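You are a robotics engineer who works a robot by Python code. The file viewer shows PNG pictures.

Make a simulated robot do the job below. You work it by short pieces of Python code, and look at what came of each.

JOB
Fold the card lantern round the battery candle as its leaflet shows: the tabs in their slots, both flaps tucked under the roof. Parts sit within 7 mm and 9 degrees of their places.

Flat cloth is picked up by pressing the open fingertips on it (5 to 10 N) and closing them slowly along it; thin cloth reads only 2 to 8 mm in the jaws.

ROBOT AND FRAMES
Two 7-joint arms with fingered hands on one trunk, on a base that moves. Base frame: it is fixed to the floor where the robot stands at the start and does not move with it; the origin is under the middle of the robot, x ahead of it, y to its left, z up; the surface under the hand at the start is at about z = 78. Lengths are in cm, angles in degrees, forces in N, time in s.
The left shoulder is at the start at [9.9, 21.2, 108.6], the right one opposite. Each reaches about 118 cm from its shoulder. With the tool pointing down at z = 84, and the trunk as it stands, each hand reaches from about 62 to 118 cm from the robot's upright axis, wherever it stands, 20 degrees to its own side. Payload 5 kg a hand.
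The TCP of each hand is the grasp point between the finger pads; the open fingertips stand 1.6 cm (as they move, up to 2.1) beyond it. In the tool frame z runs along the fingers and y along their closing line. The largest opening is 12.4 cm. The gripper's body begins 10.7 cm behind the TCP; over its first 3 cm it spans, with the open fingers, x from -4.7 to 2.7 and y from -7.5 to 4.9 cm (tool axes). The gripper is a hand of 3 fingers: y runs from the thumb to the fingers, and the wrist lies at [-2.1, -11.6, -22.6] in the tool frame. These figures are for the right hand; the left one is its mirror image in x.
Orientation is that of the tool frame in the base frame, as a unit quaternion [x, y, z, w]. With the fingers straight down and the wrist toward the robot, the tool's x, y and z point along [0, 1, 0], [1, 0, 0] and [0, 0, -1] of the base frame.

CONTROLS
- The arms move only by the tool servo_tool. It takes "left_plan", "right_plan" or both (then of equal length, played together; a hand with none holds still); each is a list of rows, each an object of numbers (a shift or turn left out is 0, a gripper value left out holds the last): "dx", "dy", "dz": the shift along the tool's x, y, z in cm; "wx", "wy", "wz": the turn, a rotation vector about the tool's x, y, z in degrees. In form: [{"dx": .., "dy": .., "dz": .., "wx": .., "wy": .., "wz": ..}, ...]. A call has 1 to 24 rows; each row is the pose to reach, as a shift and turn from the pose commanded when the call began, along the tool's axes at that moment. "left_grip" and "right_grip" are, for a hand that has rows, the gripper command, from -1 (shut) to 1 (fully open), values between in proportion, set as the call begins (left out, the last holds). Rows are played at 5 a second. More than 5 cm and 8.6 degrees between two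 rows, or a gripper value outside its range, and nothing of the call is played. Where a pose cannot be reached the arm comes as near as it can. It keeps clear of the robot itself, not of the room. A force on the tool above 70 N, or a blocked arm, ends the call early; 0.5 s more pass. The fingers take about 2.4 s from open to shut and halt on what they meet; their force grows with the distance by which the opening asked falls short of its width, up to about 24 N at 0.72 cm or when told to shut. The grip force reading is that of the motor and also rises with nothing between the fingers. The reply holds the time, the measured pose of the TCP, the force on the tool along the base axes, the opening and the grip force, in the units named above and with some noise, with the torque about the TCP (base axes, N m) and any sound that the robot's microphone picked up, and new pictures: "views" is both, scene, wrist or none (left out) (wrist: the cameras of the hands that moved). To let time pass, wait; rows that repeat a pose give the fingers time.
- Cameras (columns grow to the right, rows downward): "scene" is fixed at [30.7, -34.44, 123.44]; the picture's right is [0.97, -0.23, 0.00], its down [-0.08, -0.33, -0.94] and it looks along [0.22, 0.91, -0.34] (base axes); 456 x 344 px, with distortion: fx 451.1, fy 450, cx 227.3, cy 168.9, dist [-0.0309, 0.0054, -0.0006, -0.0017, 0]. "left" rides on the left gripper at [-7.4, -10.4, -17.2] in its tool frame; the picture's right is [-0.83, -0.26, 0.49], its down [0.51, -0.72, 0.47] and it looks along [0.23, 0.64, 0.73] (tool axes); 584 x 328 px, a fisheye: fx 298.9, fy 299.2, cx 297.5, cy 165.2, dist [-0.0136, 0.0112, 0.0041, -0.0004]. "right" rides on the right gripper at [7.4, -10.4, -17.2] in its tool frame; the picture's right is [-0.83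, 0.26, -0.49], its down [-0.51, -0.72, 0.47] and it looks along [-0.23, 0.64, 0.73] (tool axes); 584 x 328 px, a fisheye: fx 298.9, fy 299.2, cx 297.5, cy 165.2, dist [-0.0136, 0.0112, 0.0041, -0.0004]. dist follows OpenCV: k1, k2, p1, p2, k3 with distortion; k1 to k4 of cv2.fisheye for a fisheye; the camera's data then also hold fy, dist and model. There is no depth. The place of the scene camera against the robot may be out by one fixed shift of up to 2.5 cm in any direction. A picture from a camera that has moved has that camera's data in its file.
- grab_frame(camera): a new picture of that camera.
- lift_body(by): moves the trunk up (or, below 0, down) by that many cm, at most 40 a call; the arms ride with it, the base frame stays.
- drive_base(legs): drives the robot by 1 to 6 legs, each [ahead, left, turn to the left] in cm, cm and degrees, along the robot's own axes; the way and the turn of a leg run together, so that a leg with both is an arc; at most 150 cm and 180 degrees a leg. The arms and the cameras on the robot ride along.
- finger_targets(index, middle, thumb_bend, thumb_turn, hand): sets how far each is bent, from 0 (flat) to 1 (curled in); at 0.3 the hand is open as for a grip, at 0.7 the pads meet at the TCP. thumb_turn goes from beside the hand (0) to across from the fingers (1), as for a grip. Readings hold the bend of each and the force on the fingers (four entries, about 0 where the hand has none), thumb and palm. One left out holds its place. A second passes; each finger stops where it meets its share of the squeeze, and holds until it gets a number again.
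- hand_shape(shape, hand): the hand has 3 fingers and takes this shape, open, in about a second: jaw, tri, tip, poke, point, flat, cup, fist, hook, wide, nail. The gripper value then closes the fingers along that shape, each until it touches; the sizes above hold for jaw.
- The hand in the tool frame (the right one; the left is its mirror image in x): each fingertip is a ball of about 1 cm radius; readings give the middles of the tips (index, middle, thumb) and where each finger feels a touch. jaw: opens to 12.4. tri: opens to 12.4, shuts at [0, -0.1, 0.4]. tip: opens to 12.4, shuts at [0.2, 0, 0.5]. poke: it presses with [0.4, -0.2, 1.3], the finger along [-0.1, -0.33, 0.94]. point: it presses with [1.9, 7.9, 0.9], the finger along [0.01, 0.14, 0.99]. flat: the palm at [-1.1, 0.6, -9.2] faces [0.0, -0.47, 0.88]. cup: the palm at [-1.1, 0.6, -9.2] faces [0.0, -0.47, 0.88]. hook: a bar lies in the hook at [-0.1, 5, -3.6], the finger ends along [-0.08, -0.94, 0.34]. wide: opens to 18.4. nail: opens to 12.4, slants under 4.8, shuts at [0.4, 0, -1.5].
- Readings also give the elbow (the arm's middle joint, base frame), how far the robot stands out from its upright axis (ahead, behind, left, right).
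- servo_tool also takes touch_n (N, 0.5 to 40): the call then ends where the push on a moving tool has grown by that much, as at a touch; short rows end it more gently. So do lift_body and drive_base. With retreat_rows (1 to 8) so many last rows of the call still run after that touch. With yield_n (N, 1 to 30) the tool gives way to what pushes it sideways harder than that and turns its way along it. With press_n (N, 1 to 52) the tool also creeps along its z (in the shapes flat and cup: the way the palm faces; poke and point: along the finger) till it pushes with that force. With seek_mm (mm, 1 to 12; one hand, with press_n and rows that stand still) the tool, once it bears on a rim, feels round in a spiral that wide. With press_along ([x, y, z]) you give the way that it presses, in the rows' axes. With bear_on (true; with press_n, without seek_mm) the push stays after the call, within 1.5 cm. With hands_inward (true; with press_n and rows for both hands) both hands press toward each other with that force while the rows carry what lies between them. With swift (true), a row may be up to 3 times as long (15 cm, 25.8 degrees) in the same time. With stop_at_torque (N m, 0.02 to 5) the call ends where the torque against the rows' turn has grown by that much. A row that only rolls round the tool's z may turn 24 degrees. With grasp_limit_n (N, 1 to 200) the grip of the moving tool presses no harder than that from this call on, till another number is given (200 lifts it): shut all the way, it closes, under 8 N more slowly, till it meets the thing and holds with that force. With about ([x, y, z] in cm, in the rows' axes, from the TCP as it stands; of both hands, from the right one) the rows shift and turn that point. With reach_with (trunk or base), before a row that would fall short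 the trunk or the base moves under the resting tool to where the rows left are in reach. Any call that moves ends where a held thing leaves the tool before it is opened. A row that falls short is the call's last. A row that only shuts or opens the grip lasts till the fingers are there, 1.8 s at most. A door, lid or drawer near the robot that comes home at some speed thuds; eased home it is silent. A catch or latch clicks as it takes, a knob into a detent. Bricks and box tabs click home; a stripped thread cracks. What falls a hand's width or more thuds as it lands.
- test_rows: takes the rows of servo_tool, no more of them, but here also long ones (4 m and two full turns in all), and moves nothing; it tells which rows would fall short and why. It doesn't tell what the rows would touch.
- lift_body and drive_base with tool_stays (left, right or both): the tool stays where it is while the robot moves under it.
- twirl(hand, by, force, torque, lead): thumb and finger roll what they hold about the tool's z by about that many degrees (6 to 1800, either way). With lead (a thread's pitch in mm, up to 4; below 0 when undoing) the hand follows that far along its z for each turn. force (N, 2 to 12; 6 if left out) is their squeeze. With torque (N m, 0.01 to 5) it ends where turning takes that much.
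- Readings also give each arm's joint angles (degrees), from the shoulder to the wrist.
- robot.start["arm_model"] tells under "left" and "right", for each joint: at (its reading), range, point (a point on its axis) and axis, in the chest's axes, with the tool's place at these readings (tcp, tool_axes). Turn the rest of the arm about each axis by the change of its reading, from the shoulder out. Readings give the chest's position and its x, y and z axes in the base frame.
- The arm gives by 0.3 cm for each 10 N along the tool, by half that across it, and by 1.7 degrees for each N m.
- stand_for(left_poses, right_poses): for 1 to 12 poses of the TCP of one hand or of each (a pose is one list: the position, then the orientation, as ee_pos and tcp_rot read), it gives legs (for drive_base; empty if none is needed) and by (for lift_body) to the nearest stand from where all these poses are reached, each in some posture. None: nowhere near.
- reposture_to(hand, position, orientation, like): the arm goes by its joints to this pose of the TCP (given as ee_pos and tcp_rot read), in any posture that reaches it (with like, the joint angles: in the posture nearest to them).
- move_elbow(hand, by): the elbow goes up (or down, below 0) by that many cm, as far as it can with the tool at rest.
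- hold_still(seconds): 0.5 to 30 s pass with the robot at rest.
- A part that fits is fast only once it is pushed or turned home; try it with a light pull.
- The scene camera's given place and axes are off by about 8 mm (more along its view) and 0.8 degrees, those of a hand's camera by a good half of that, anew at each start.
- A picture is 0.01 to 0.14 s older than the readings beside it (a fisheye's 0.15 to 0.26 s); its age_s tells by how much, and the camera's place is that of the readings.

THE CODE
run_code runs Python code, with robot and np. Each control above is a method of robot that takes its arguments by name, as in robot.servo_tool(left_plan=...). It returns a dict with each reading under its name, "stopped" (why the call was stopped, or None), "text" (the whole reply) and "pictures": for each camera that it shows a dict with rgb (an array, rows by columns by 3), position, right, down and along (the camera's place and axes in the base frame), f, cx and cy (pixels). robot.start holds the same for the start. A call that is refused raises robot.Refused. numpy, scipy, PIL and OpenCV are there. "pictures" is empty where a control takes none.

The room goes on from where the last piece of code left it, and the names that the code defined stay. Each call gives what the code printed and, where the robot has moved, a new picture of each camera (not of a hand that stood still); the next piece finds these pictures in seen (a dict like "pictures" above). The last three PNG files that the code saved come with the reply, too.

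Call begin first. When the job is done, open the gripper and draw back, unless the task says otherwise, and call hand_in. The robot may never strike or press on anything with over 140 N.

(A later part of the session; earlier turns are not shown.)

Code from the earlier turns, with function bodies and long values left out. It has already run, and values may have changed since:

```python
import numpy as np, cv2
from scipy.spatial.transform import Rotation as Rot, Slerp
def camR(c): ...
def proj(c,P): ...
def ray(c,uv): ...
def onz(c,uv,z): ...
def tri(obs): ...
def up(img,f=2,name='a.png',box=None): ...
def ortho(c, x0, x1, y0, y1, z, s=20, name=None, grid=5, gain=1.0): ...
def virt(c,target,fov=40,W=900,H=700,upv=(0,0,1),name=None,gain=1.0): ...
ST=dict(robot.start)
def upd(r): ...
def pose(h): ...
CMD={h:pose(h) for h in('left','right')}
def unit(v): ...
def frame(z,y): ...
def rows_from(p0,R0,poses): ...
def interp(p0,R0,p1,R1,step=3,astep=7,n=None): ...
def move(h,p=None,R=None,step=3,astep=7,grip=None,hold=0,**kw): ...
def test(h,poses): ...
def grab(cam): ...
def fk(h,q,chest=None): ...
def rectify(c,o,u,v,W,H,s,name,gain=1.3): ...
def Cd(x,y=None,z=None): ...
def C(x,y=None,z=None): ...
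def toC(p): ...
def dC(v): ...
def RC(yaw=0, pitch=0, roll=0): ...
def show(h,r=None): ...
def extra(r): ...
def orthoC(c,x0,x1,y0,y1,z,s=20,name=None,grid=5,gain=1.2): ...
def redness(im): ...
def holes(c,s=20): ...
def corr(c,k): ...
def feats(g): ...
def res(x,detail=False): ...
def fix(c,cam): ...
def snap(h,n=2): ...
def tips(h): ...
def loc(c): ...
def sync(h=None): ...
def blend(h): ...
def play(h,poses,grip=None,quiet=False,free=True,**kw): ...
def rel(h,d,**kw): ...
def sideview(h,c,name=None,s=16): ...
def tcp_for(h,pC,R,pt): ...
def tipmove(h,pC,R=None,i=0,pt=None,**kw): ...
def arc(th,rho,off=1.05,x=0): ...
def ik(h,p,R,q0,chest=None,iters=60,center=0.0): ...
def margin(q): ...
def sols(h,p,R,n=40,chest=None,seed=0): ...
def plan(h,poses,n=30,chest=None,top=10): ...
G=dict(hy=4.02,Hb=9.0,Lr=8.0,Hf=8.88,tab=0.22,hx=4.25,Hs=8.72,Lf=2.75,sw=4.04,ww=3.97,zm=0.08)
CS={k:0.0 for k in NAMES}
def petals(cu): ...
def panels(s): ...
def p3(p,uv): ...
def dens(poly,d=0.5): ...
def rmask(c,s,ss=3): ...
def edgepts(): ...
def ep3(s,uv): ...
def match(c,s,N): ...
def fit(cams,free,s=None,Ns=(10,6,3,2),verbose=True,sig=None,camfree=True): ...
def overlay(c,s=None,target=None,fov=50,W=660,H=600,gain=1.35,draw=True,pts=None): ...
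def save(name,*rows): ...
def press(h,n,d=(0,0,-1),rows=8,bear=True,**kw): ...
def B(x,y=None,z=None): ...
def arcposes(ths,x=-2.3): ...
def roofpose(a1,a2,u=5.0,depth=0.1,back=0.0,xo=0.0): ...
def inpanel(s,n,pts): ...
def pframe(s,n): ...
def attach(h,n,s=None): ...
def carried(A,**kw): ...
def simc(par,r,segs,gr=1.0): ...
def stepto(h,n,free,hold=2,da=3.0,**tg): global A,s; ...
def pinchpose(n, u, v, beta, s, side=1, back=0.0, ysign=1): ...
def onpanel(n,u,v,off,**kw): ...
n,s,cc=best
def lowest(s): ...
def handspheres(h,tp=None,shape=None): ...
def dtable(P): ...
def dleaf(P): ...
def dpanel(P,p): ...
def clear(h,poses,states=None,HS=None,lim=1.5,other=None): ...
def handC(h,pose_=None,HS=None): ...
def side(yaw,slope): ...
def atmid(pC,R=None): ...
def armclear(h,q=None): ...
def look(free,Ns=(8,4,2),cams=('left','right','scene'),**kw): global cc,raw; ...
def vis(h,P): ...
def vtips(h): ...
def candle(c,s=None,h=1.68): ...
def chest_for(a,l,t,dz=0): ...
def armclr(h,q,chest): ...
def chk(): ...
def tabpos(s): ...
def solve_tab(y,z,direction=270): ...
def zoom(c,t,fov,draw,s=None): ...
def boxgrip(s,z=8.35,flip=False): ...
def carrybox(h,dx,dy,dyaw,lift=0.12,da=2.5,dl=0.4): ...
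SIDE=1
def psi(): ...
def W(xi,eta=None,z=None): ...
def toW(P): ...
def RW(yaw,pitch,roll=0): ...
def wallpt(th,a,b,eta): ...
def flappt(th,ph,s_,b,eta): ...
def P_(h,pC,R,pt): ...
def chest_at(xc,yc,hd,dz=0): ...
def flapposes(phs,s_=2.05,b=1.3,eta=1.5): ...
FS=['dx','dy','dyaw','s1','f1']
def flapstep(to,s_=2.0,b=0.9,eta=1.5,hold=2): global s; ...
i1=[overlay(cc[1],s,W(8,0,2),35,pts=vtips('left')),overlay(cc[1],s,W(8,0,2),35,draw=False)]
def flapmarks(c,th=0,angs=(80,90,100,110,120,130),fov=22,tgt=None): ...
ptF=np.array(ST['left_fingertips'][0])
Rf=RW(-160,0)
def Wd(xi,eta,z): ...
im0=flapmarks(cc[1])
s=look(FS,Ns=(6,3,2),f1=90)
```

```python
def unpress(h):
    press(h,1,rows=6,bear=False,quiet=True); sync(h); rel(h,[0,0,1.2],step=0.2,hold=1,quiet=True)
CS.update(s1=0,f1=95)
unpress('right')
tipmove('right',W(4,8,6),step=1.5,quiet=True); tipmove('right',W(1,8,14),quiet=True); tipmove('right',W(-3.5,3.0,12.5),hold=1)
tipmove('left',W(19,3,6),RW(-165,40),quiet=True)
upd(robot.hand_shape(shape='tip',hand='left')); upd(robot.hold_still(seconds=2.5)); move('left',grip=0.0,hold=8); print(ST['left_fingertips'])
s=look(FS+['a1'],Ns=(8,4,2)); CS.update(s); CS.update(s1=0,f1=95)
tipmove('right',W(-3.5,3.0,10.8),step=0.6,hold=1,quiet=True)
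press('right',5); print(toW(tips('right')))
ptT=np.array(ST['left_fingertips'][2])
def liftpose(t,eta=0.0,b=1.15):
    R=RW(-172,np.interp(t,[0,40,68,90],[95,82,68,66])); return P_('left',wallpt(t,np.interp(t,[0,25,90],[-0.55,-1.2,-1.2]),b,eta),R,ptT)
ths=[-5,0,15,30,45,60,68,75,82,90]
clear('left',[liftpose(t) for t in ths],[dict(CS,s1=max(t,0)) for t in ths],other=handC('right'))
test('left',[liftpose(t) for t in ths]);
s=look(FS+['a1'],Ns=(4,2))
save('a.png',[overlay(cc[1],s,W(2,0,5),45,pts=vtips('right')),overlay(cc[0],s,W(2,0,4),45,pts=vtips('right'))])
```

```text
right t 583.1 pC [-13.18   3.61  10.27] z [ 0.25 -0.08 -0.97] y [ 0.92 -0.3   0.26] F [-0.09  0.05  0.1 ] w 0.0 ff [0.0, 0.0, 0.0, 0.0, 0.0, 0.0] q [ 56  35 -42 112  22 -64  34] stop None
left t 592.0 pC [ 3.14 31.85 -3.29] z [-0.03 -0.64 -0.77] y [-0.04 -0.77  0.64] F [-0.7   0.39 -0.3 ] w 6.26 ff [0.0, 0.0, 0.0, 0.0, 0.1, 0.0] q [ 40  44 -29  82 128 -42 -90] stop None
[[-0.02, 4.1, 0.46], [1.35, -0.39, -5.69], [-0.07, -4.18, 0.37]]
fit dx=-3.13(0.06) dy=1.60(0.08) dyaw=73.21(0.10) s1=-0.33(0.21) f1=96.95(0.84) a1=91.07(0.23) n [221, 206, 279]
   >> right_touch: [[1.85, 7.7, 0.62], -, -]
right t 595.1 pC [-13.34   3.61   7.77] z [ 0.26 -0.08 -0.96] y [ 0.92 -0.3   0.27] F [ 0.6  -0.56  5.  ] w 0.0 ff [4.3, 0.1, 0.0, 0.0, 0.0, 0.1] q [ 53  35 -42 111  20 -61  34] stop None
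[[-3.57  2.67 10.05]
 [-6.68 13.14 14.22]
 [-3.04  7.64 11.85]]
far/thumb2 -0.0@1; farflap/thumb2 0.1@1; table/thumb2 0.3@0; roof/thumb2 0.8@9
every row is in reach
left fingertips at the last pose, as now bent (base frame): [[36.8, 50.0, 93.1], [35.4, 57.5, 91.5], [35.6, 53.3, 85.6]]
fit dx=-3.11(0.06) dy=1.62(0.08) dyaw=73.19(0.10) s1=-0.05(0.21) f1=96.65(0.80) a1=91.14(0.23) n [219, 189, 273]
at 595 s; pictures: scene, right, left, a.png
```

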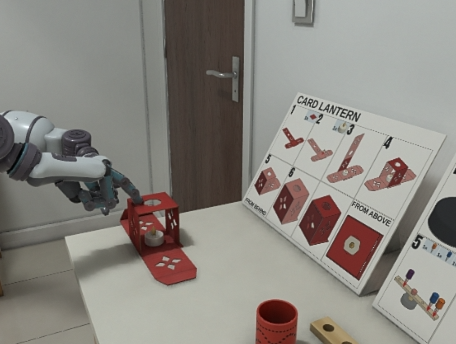

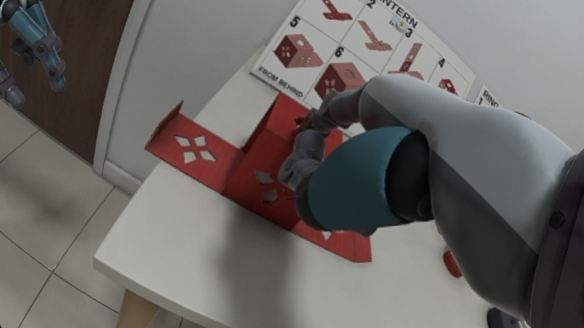

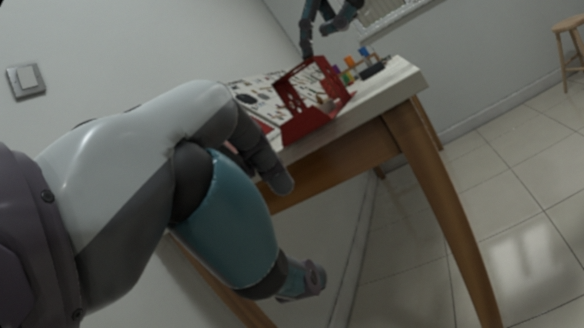

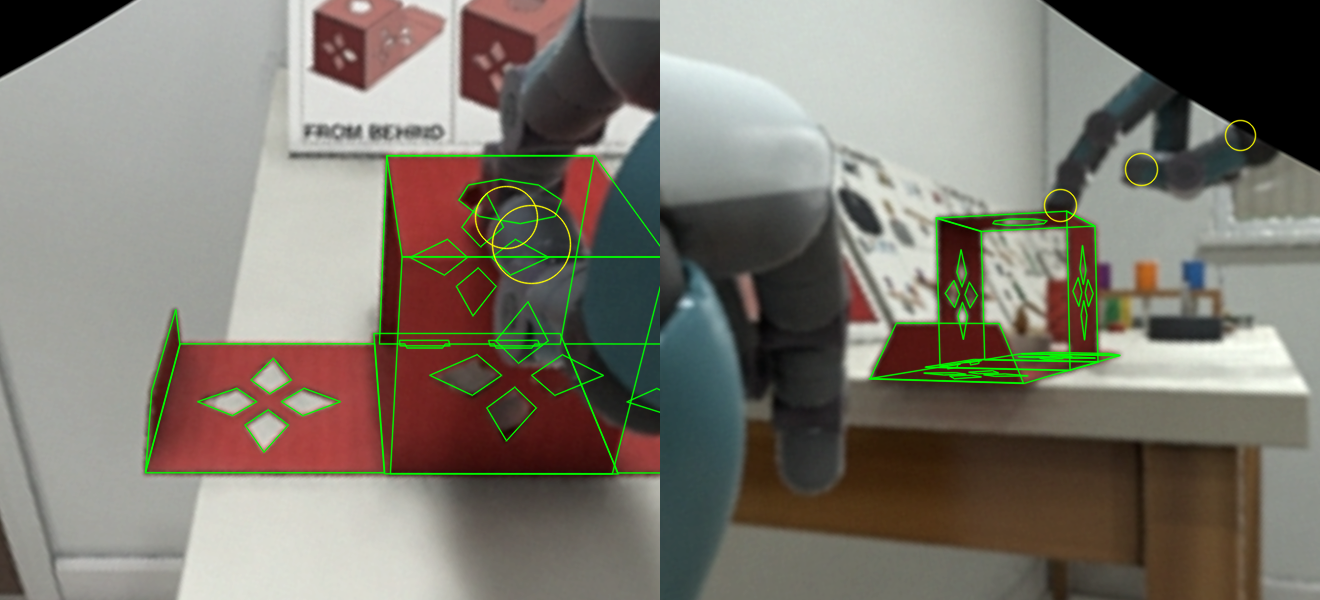

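```python
import inspect
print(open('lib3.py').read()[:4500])
s=look(['dx','dy','dyaw','s1','f1'],Ns=(6,3,2))
save('a.png',[overlay(cc[0],s,target=W(4,0,4),fov=60),overlay(cc[1],s,target=W(3,0,4),fov=60)],[overlay(cc[2],s,target=W(3,0,4),fov=22),flapmarks(cc[1])])
show('left');show('right'); print(toW(tips('left')),toW(tips('right')))
```

```text
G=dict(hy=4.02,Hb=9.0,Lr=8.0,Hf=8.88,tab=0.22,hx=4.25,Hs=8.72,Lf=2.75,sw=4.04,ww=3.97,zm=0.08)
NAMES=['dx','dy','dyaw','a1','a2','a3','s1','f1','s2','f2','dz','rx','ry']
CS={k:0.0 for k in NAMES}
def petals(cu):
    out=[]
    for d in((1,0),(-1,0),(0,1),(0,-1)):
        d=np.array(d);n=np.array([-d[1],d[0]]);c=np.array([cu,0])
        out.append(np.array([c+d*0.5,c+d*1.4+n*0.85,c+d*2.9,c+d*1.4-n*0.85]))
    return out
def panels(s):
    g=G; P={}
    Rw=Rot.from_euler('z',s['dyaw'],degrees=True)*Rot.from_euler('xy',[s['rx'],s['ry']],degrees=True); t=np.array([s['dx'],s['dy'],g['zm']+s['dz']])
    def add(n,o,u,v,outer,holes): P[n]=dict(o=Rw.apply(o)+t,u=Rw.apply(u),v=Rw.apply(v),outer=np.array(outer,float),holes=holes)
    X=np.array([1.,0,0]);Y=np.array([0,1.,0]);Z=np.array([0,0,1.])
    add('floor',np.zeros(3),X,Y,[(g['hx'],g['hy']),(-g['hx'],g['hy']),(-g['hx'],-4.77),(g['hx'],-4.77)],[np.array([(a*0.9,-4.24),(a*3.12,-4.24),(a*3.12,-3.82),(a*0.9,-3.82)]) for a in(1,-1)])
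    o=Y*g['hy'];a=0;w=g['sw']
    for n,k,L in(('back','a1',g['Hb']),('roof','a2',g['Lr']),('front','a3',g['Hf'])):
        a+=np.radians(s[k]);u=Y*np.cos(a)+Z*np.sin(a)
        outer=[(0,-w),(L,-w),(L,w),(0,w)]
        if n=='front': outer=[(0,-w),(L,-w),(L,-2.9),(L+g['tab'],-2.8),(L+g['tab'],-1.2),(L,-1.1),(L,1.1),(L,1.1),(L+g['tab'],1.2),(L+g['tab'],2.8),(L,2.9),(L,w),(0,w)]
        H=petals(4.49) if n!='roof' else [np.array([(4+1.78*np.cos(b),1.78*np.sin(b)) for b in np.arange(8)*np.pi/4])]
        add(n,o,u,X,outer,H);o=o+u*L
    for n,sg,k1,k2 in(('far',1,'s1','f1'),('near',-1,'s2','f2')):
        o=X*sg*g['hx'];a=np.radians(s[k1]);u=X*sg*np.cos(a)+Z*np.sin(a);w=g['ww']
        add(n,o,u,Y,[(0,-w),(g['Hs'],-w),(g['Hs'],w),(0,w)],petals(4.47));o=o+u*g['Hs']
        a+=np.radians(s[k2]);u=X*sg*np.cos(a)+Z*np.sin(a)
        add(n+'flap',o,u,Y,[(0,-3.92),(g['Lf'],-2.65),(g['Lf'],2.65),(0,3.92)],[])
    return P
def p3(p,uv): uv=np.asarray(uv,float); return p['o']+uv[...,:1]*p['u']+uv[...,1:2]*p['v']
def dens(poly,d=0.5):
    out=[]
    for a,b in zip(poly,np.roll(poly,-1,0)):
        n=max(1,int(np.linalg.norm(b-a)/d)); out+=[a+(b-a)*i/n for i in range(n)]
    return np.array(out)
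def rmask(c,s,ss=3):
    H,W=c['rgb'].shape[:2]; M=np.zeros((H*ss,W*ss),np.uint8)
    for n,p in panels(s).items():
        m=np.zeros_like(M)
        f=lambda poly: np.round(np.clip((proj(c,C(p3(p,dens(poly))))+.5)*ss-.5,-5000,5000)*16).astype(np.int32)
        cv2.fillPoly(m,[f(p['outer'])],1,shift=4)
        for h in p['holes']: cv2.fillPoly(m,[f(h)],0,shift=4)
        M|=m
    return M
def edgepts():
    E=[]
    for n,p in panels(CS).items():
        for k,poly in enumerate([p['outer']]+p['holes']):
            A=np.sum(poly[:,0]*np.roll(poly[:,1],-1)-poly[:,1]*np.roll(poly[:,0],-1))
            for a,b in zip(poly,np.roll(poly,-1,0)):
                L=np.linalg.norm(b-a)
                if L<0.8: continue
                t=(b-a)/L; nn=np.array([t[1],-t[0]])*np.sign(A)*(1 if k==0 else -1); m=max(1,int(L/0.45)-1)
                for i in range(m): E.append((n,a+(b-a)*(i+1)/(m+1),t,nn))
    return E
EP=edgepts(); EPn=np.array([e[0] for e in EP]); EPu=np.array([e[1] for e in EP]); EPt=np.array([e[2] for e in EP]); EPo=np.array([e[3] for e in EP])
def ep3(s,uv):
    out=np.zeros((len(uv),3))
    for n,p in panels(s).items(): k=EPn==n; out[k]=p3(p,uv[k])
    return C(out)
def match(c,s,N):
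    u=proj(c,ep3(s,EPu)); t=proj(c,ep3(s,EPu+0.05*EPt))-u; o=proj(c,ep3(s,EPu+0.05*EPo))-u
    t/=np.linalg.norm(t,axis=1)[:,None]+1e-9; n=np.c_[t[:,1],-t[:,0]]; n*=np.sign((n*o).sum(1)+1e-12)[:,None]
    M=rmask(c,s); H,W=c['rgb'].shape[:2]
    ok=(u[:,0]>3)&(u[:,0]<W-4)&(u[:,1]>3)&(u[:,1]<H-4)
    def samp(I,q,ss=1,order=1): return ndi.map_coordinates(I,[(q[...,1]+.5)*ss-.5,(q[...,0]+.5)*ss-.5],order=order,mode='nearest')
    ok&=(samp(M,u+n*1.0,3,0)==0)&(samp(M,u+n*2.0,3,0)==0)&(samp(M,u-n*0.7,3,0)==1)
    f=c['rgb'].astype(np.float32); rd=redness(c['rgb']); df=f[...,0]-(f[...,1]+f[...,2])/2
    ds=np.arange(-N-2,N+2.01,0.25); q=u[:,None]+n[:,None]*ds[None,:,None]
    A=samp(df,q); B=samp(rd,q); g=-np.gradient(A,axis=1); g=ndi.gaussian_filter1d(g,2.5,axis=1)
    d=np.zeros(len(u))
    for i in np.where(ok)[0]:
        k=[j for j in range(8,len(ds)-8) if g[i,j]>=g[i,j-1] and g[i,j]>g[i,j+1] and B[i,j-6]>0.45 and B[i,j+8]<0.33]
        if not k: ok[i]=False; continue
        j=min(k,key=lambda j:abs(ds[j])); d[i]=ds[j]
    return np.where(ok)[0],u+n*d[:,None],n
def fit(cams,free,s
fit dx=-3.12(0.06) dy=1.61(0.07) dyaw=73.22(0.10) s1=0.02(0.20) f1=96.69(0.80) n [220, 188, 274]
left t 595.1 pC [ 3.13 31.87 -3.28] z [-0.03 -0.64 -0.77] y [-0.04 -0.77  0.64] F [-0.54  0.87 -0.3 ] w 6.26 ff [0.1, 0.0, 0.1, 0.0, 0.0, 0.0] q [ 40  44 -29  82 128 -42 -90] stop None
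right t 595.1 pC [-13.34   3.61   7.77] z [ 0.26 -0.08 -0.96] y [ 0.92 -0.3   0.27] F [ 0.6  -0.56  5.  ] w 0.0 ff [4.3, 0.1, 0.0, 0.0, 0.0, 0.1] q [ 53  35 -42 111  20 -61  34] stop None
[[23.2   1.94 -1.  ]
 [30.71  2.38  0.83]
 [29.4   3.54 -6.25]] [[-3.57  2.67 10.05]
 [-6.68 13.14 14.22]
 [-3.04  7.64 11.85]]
at 595 s; pictures: a.png
```

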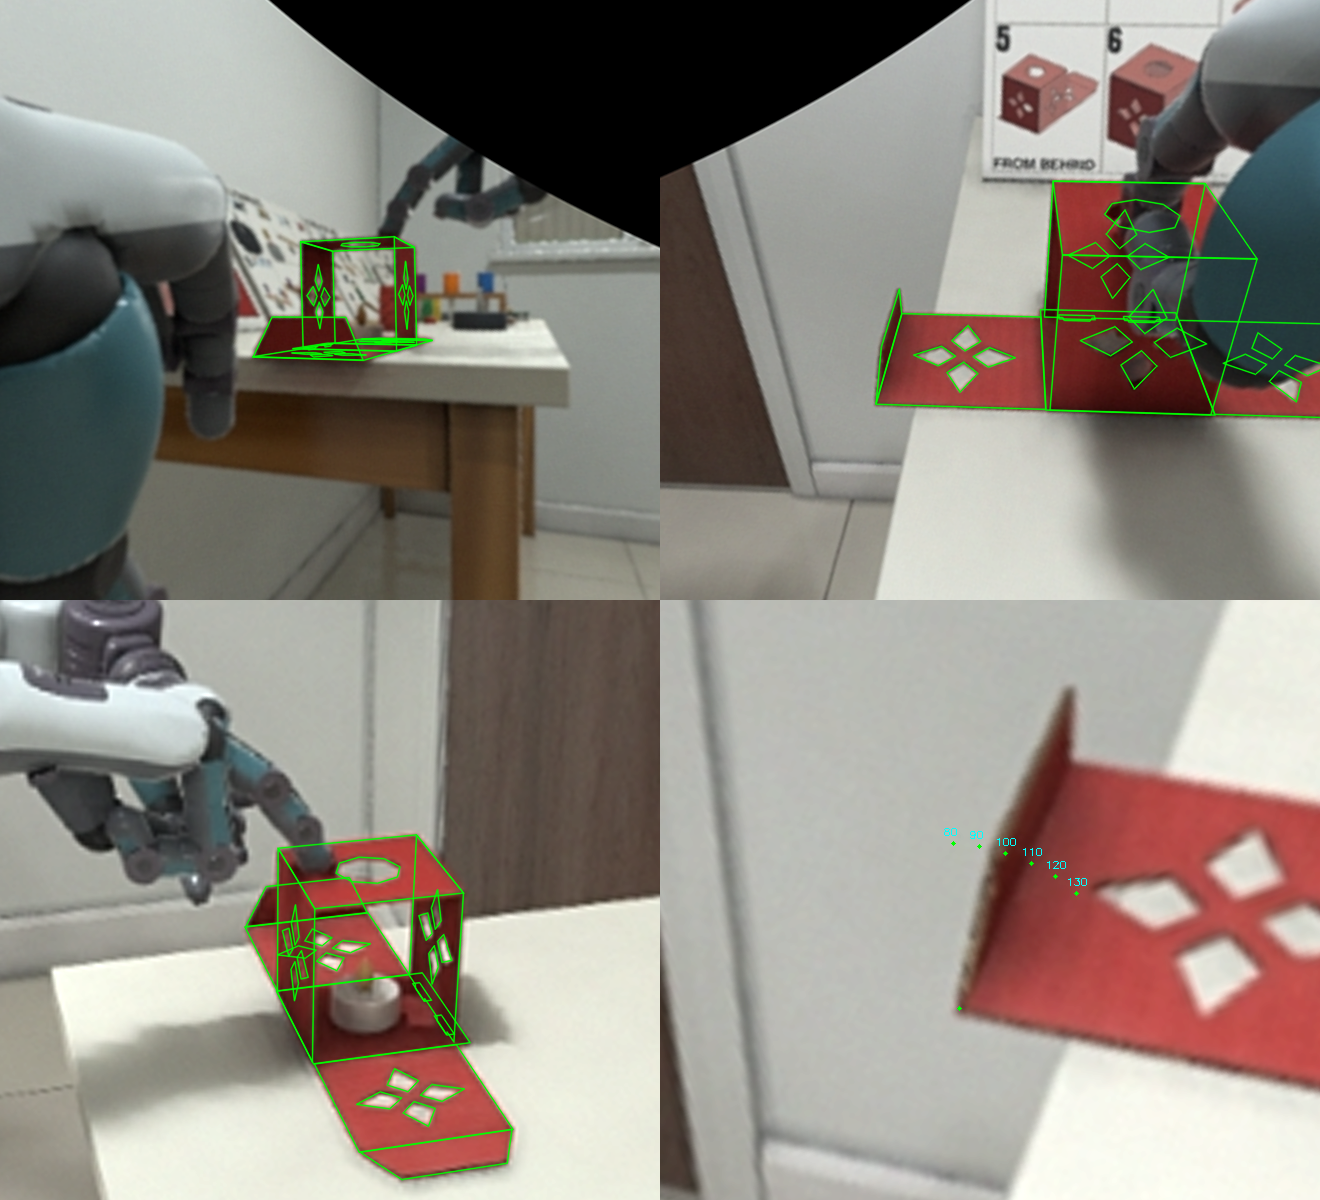

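```python
CS.update(s); CS['s1']=0
R=RW(-172,95)
p1=P_('left',W(14,0,-2.3),R,ptT); p2=liftpose(-5)
ps=interp(*CMD['left'],p1[0],p1[1],3,7)
clear('left',ps+interp(*p1,*p2,1,5),other=handC('right'))
print(test('left',ps[-1:]+[p2]))
play('left',ps+[ps[-1]])
s=look(['dx','dy','dyaw','s1','f1'],Ns=(6,3,2))
print(toW(tips('left')),toW(vtips('left')))
save('a.png',[overlay(cc[0],s,target=W(8,0,2),fov=60,pts=vtips('left')),overlay(cc[1],s,target=W(8,0,2),fov=50,pts=vtips('left'))])
```

```text
table/thumb2 0.3@13; far/thumb2 0.7@13; farflap/thumb2 0.8@12
every row is in reach
left fingertips at the last pose, as now bent (base frame): [[33.9, 60.6, 84.5], [33.1, 66.5, 79.5], [34.1, 60.0, 76.2]]
{'stopped': None, 'text': 'every row is in reach\nleft fingertips at the last pose, as now bent (base frame): [[33.9, 60.6, 84.5], [33.1, 66.5, 79.5], [34.1, 60.0, 76.2]]', 'every row is in reach': '', 'left fingertips at the last pose, as now bent (base frame)': [[33.9, 60.6, 84.5], [33.1, 66.5, 79.5], [34.1, 60.0, 76.2]], 'pictures': {}}
   >> right_touch: [[1.88, 7.51, 0.66], -, -]
left t 597.4 pC [ 2.21 19.86  1.89] z [-0.15 -0.98  0.09] y [0.01 0.09 1.  ] F [-0.07 -0.53 -0.5 ] w 6.27 ff [0.0, 0.1, 0.0, 0.0, 0.0, 0.0] q [  54    9   -3   34  146  -94 -122] stop None
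fit dx=-3.16(0.06) dy=1.74(0.08) dyaw=73.40(0.12) s1=1.43(0.30) f1=96.78(0.75) n [86, 188, 268]
[[14.66  0.18  6.01]
 [20.53 -0.37  1.  ]
 [14.02  0.13 -2.24]] [[14.8   0.11  6.13]
 [20.66 -0.42  1.1 ]
 [14.14  0.07 -2.12]]
at 597 s; pictures: scene, right, left, a.png
```

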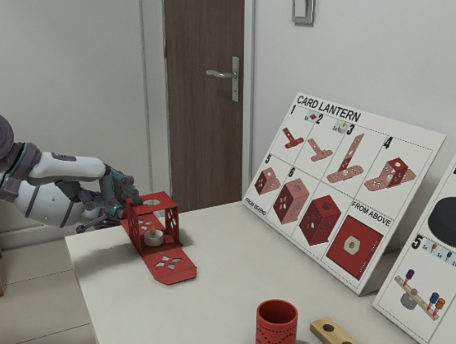

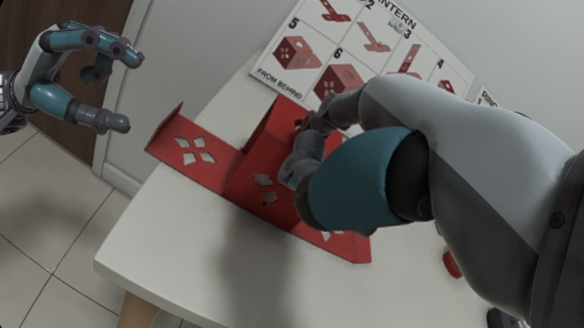

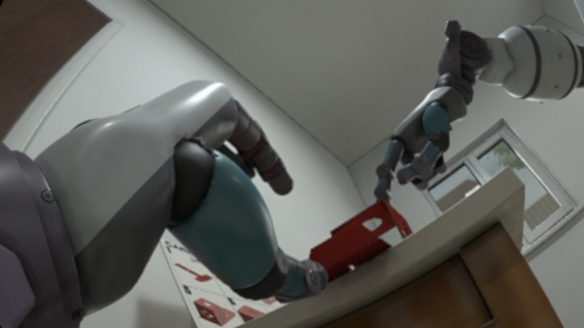

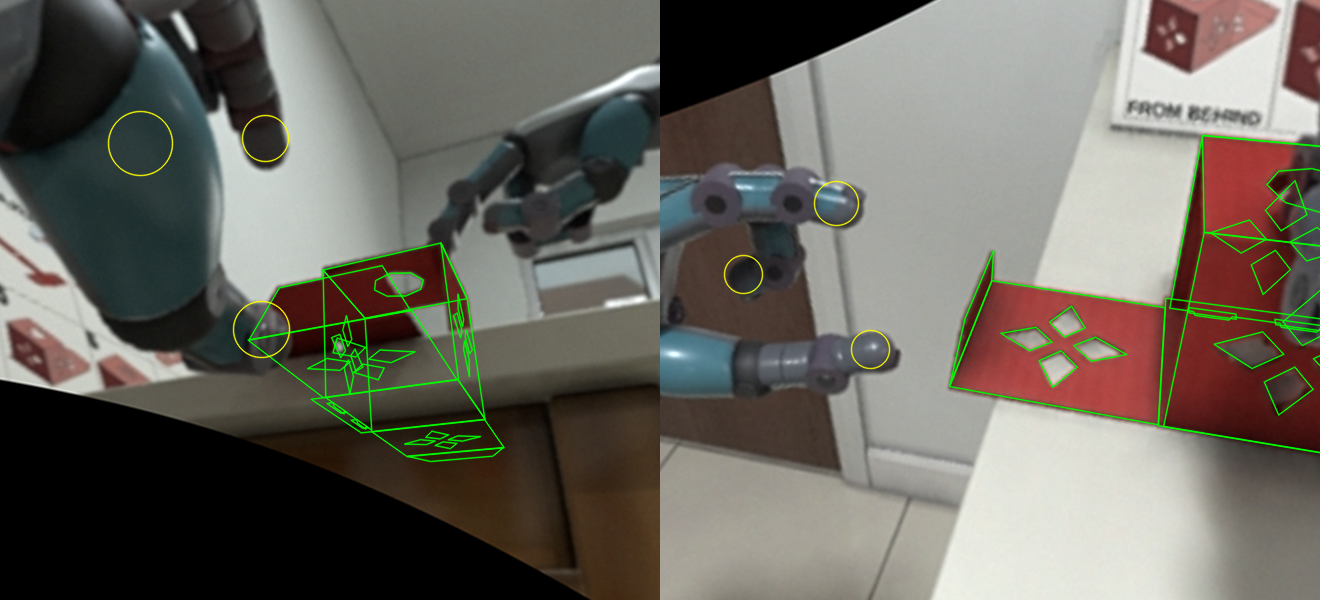

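```python
ps=interp(*CMD['left'],*liftpose(-5),1,5)
play('left',ps,free=False,touch_n=8)
print(toW(tips('left')))
ps=[liftpose(t) for t in np.arange(-2,41,3.0)]
play('left',ps+[ps[-1]],free=False)
s=look(['dx','dy','dyaw','s1','f1'],Ns=(10,6,3,2),s1=40)
print(toW(tips('left')),toW(vtips('left')))
save('a.png',[overlay(cc[0],s,target=W(6,0,6),fov=60,pts=vtips('left')),overlay(cc[1],s,target=W(5,0,6),fov=50,pts=vtips('left'))])
```

```text
>> left_touch: [-, -, [-0.45, -4.8, 1.6]] | right_touch: [[1.96, 7.48, 0.67], -, -]
left t 600.2 pC [ 0.54 14.29  2.39] z [-0.15 -0.98  0.09] y [0.01 0.09 1.  ] F [ 0.78  1.4  -0.1 ] w 6.26 ff [0.0, 0.0, 0.0, 0.0, 1.8, 0.1] q [  56    5   -3   31  143  -92 -124] stop None
[[ 8.85  0.17  6.51]
 [14.71 -0.39  1.5 ]
 [ 8.2   0.12 -1.74]]
   >> left_touch: [-, -, [-0.06, -3.33, 0.9]] | right_touch: [[1.88, 7.47, 0.71], -, -]
left t 603.6 pC [ 0.1  11.78  8.3 ] z [-0.15 -0.98 -0.14] y [-0.02 -0.14  0.99] F [0.22 1.02 0.2 ] w 6.19 ff [0.0, 0.0, 0.0, 0.0, 0.5, 0.0] q [  48    9   -7   60  136  -69 -110] stop None
fit dx=-3.17(0.06) dy=1.64(0.07) dyaw=73.33(0.10) s1=38.70(0.24) f1=94.88(0.62) n [237, 208, 251]
[[ 5.4  -0.28 12.3 ]
 [12.24 -0.7   8.7 ]
 [ 6.62 -0.03  4.11]] [[ 5.59 -0.29 12.33]
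 [12.44 -0.7   8.76]
 [ 6.85 -0.02  4.15]]
at 604 s; pictures: scene, right, left, a.png
```

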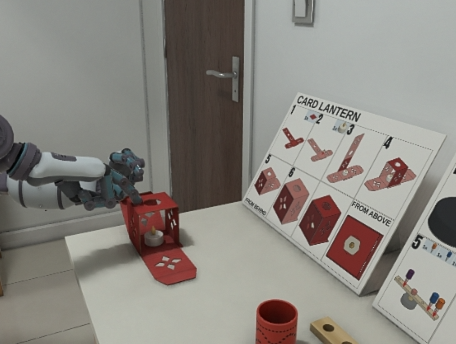

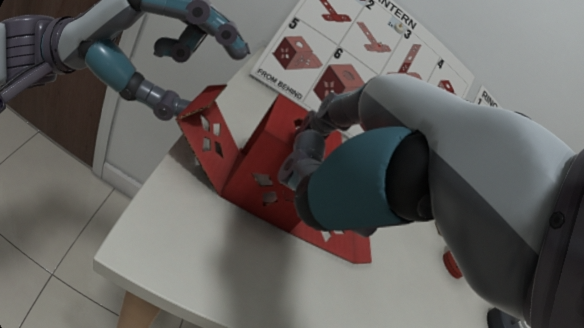

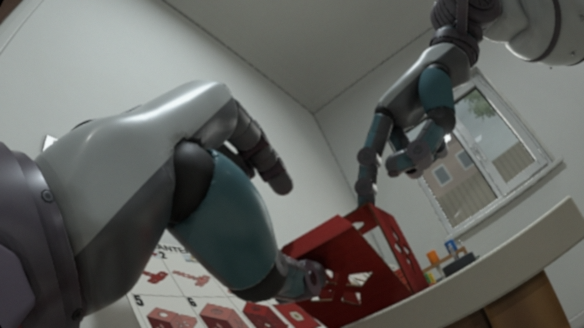

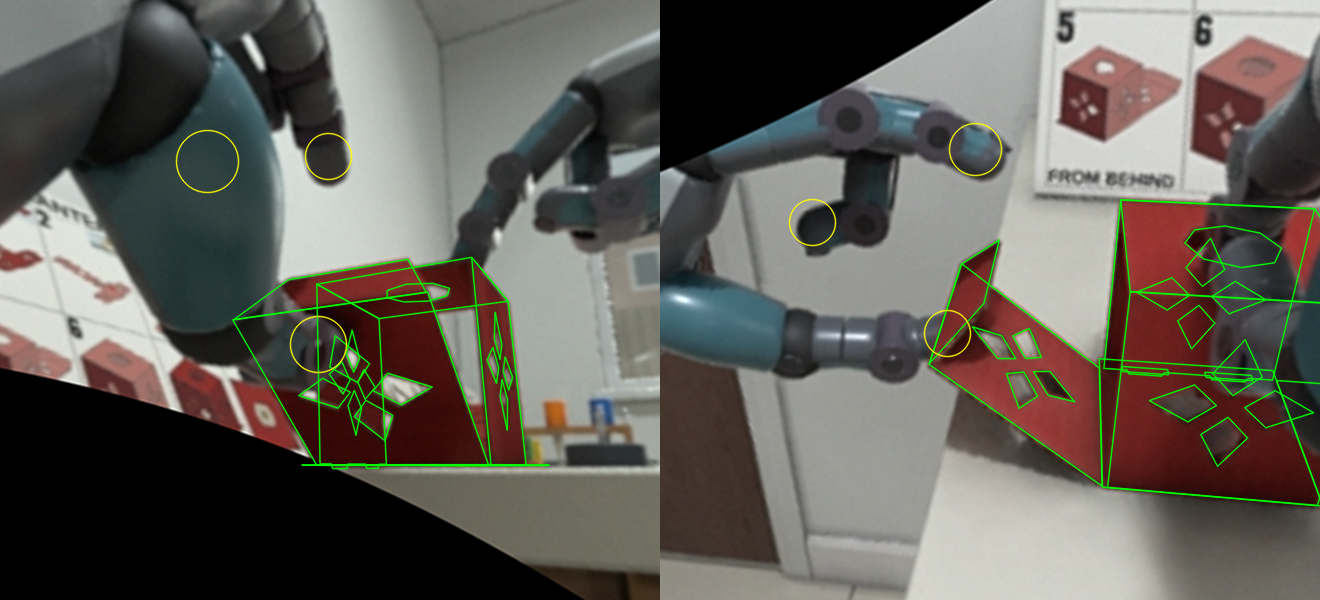

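```python
CS.update(s)
ts=np.arange(43,68,3.0); ps=[liftpose(t) for t in ts]
clear('left',ps,[dict(CS,s1=t) for t in ts],other=handC('right'))
play('left',ps+[ps[-1]],free=False)
s=look(['dx','dy','dyaw','s1','f1'],Ns=(6,3,2),s1=66); CS.update(s)
print(toW(tips('left')),toW(vtips('left')))
print('tip',toW(flappt(s['s1'],s['f1'],G['Lf'],0,0)))
save('a.png',[overlay(cc[0],s,target=W(2,0,8),fov=35,pts=vtips('left')),overlay(cc[1],s,target=W(1,0,8),fov=25,pts=vtips('left'))],[overlay(cc[0],s,target=W(2,0,8),fov=35,draw=False),overlay(cc[1],s,target=W(1,0,8),fov=25,draw=False)])
```

```text
far/thumb2 -0.0@4; farflap/thumb2 0.5@4
   >> left_touch: [-, -, [-0.35, -3.38, 1.11]] | right_touch: [[1.92, 7.59, 0.72], -, -]
left t 606.2 pC [-0.94  8.25 10.7 ] z [-0.14 -0.92 -0.37] y [-0.06 -0.36  0.93] F [ 0.44 -1.27 -0.9 ] w 6.24 ff [0.0, 0.0, 0.1, 0.0, 0.3, 0.0] q [ 49  13 -15  71 125 -55 -97] stop None
fit dx=-3.17(0.06) dy=1.64(0.07) dyaw=73.58(0.11) s1=67.23(0.21) f1=94.72(0.54) n [173, 192, 226]
[[ 0.82 -0.5  14.35]
 [ 8.3  -0.87 12.42]
 [ 3.93  0.14  6.65]] [[ 0.92 -0.44 14.45]
 [ 8.4  -0.82 12.53]
 [ 4.04  0.19  6.76]]
tip [ 0.76 -0.    8.97]
at 606 s; pictures: scene, left, a.png
```

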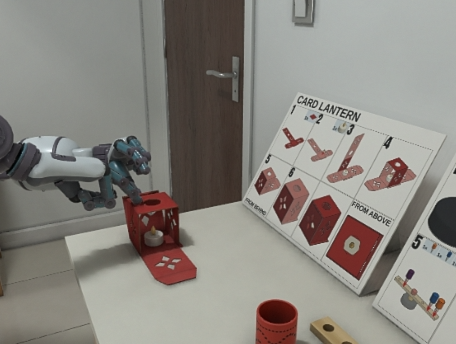

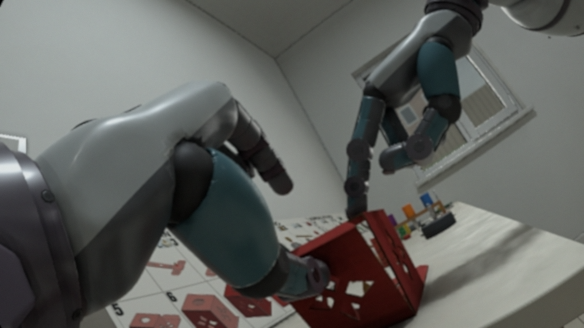

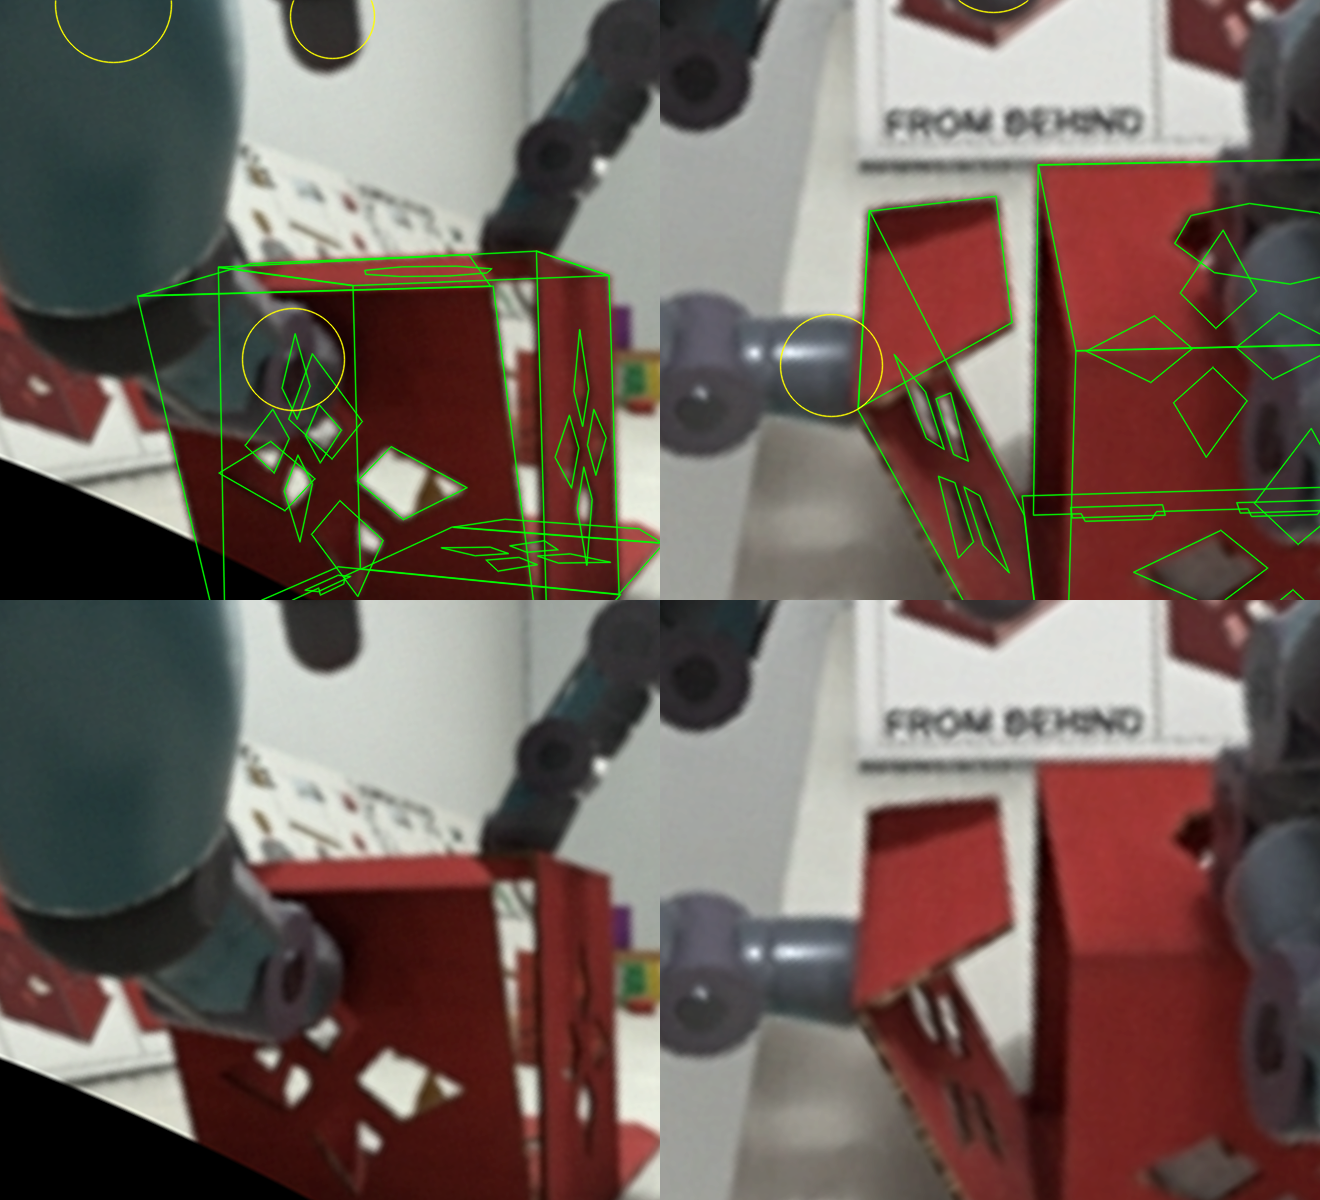

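```python
def thumbpose(t,a,pitch,pt,eta=-0.8,b=1.15):
    return P_('left',wallpt(t,a,b,eta),RW(-172,pitch),pt)
def narrow(t=66,a0=-1.2,a1=-1.9,p0=68,p1=64,ws=(5.2,4.2,3.3,2.6),e0=0,e1=-0.8):
    for i,w_ in enumerate(ws):
        f=(i+1)/len(ws); pt=np.array(ST['left_fingertips'][2]); pt[1]=-(w_/2+1.05)
        ps=interp(*CMD['left'],*thumbpose(t,a0+(a1-a0)*f,p0+(p1-p0)*f,pt,e0+(e1-e0)*f),1,5)
        play('left',ps+[ps[-1]]*2,grip=w_/6.25-1,free=False,quiet=True)
        print(ST['left_gripper_width'],ST['left_fingertips'],ST['left_finger forces'],toW(tips('left'))[[0,2]].tolist())
narrow()
s=look(['dx','dy','dyaw','s1','f1'],Ns=(6,3,2),s1=66); CS.update(s)
print(toW(vtips('left')))
print('tip',toW(flappt(s['s1'],s['f1'],G['Lf'],0,0)))
save('a.png',[overlay(cc[0],s,target=W(2,0,8),fov=35,pts=vtips('left')),overlay(cc[1],s,target=W(1,0,8),fov=25,pts=vtips('left'))],[overlay(cc[0],s,target=W(2,0,8),fov=35,draw=False),overlay(cc[1],s,target=W(1,0,8),fov=25,draw=False)])
```

```text
5.21 [[-0.03, 3.46, 0.55], [1.35, -0.39, -5.69], [-0.04, -3.56, 0.31]] [0.1, 0.0, 0.1, 0.1, 0.4, 0.1] [[1.1668337854800388, -0.8938107774574165, 12.838614123176384], [4.071025258662532, -0.472408641551448, 6.45690650476044]]
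4.04 [[-0.17, 2.92, 0.51], [1.3, -0.5, -5.94], [-0.03, -3.1, 0.24]] [0.1, 0.0, 0.0, 0.0, 0.3, 0.1] [[1.3941995328431203, -0.684356276442544, 11.665481190135765], [4.065677370062518, -0.45602744607817897, 6.266965457967345]]
3.18 [[-0.17, 2.5, 0.5], [1.22, -0.47, -6.35], [0.01, -2.48, 0.29]] [0.0, 0.0, 0.0, 0.0, 0.3, 0.0] [[1.526085312502202, -0.7419924037715911, 10.726530965517384], [3.817551649768827, -0.5945328740405993, 6.298852373719484]]
2.4 [[-0.21, 1.86, 0.33], [1.15, -0.47, -6.59], [0.05, -1.86, 0.36]] [0.2, 0.0, 0.0, 0.0, 0.4, 0.1] [[1.9239070285427884, -0.6215930154916722, 9.555613518149073], [3.552344946406995, -0.6647175380407451, 6.201030053213827]]
fit dx=-3.19(0.06) dy=1.65(0.07) dyaw=73.57(0.11) s1=68.04(0.22) f1=95.60(0.56) n [181, 184, 230]
[[ 2.02 -0.61  9.6 ]
 [ 9.38 -0.98 10.55]
 [ 3.65 -0.65  6.24]]
tip [ 0.62 -0.    8.94]
at 611 s; pictures: scene, right, left, a.png
```

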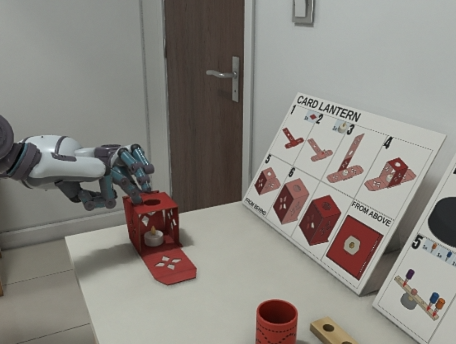

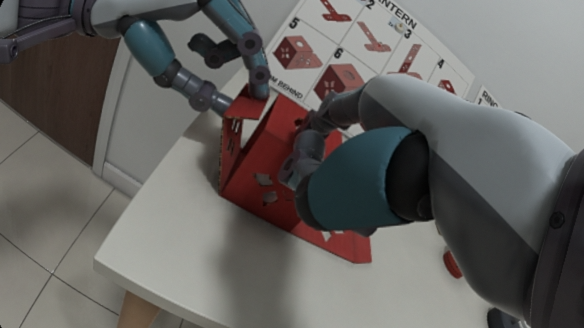

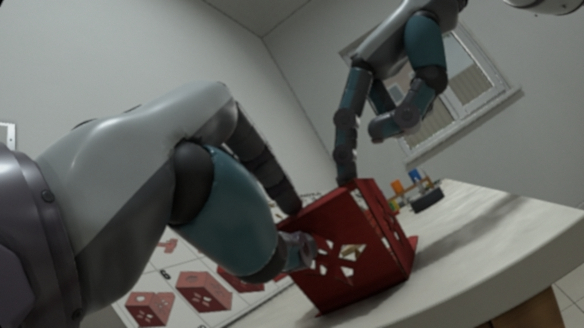

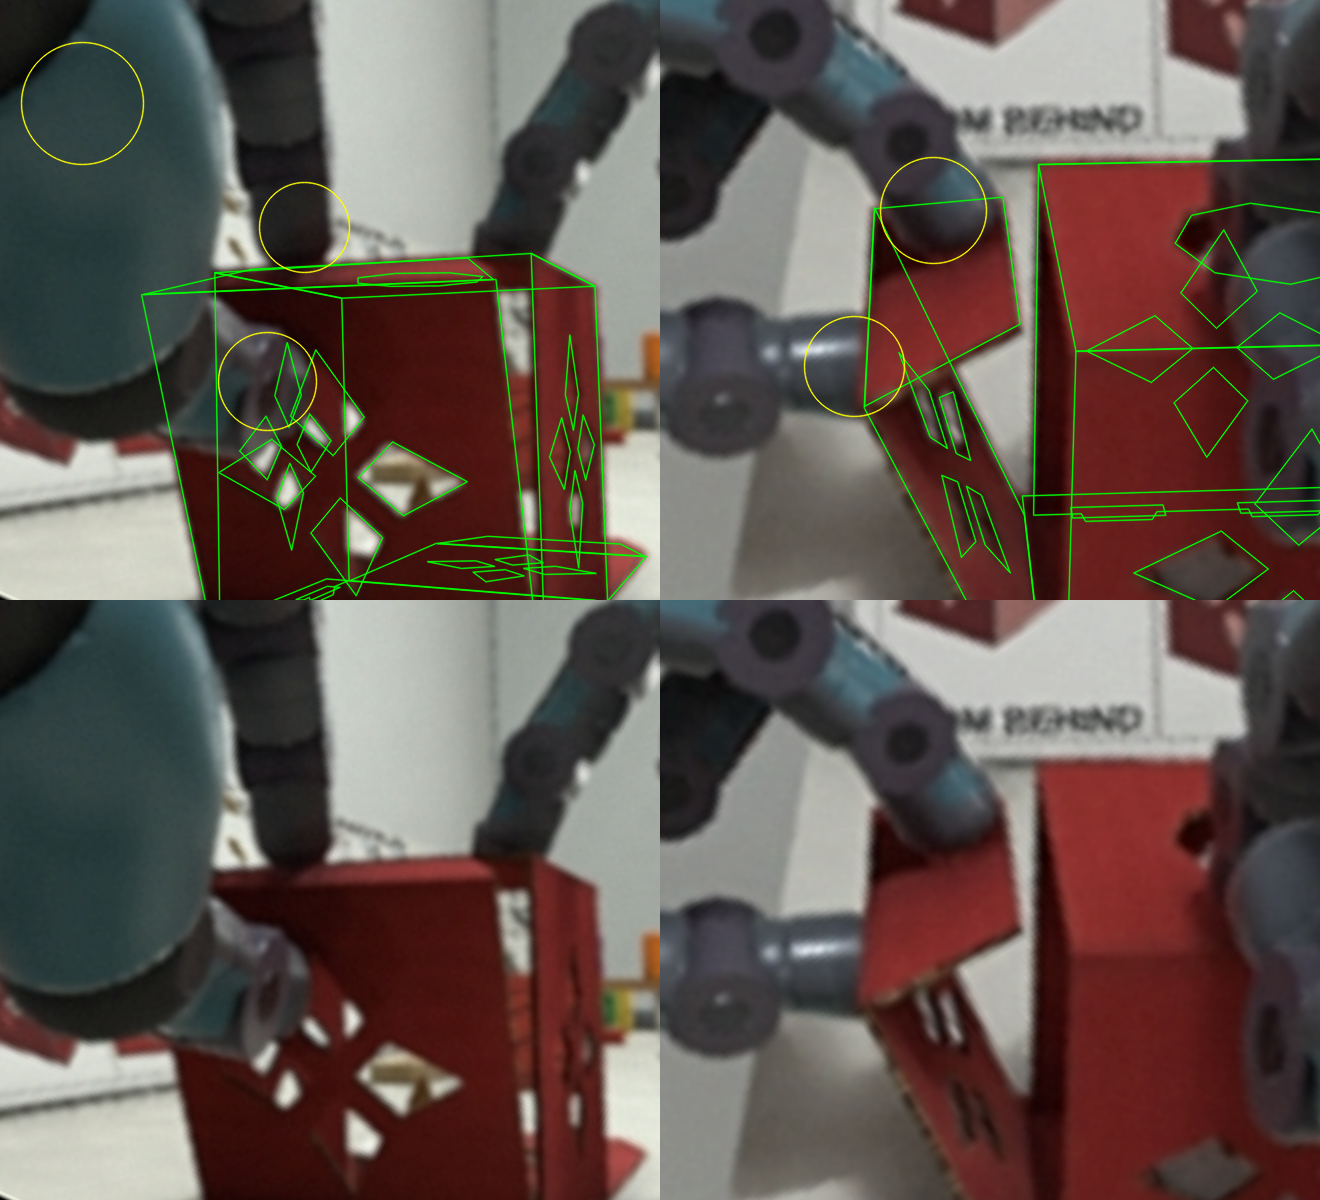

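```python
from scipy.optimize import brentq
def twotip(th,ph,s_,bi=1.0,bt=1.08,n=4,hold=2,**kw):
    """relative move from the visually located tips"""
    V=toW(vtips('left')); I0,T0=V[0],V[2]; d=np.hypot(*(I0-T0)[[0,2]])
    I1=toW(flappt(th,ph,s_,bi,I0[1]))
    a=brentq(lambda a:np.hypot(*(I1-toW(wallpt(th,a,bt,T0[1])))[[0,2]])-d,-4.5,-0.3); T1=toW(wallpt(th,a,bt,T0[1]))
    ang=lambda v:np.degrees(np.arctan2(v[2],v[0])); da=ang(I1-T1)-ang(I0-T0)
    ax=Cd(np.cross(W(1,0,0)-W(0,0,0),[0,0,1.]))
    p,R=CMD['left']; pt=np.array(ST['left_fingertips'][0]); t0=p+R.apply(pt); dt=Cd(W(I1)-W(I0))
    ps=[]
    for t in np.arange(1,n+1)/n:
        Rr=Rot.from_rotvec(ax*np.radians(da*t))*R; ps.append((t0+dt*t-Rr.apply(pt),Rr))
    print('index',I0.round(2),'->',I1.round(2),'a',round(a,2),'turn',round(da,1))
    return play('left',ps+[ps[-1]]*hold,free=False,**kw)
def seewall(th,ph,tz=8):
    global s
    k='f1' if SIDE>0 else 'f2'; ks='s1' if SIDE>0 else 's2'
    s=look(['dx','dy','dyaw',ks,k],Ns=(6,3,2),**{ks:th,k:ph}); CS.update(s)
    print('tips',toW(vtips('left'))[[0,2]].round(2).tolist(),'flap tip',toW(flappt(s[ks],s[k],G['Lf'],0,0)))
    save('a.png',[overlay(cc[0],s,target=W(1.5,0,tz),fov=35,pts=vtips('left')),overlay(cc[1],s,target=W(1,0,tz),fov=22,pts=vtips('left'))],[overlay(cc[0],s,target=W(1.5,0,tz),fov=35,draw=False),overlay(cc[1],s,target=W(1,0,tz),fov=22,draw=False)])
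twotip(71,104,1.55)
seewall(71,103)
```

```text
index [ 2.02 -0.61  9.6 ] -> [ 1.38 -0.61  9.46] a -1.84 turn 4.3
   >> left_touch: [-, -, [-0.1, -1.69, 1.03]] | right_touch: [[1.86, 7.49, 0.69], -, -] | stopped in row 4 (left hand): the held thing left the tool; the commanded pose is now the measured one
  off by 0.33 cm 2.5 deg
left t 611.9 pC [-0.41  8.19  8.17] z [-0.13 -0.87 -0.47] y [-0.07 -0.46  0.88] F [-0.3   0.28  0.4 ] w 2.59 ff [0.1, 0.0, 0.1, 0.0, 0.4, 0.0] q [ 50  16 -18  70 122 -52 -94] stop stopped in row 4 (left hand): the held thing left the tool; the commanded pose is now the measured one
fit dx=-3.19(0.06) dy=1.63(0.07) dyaw=73.51(0.11) s1=67.52(0.22) f1=94.87(0.59) n [176, 187, 223]
tips [[1.44, -0.8, 10.04], [3.7, -0.79, 5.82]] flap tip [0.71 0.   8.97]
at 612 s; pictures: scene, right, a.png
```

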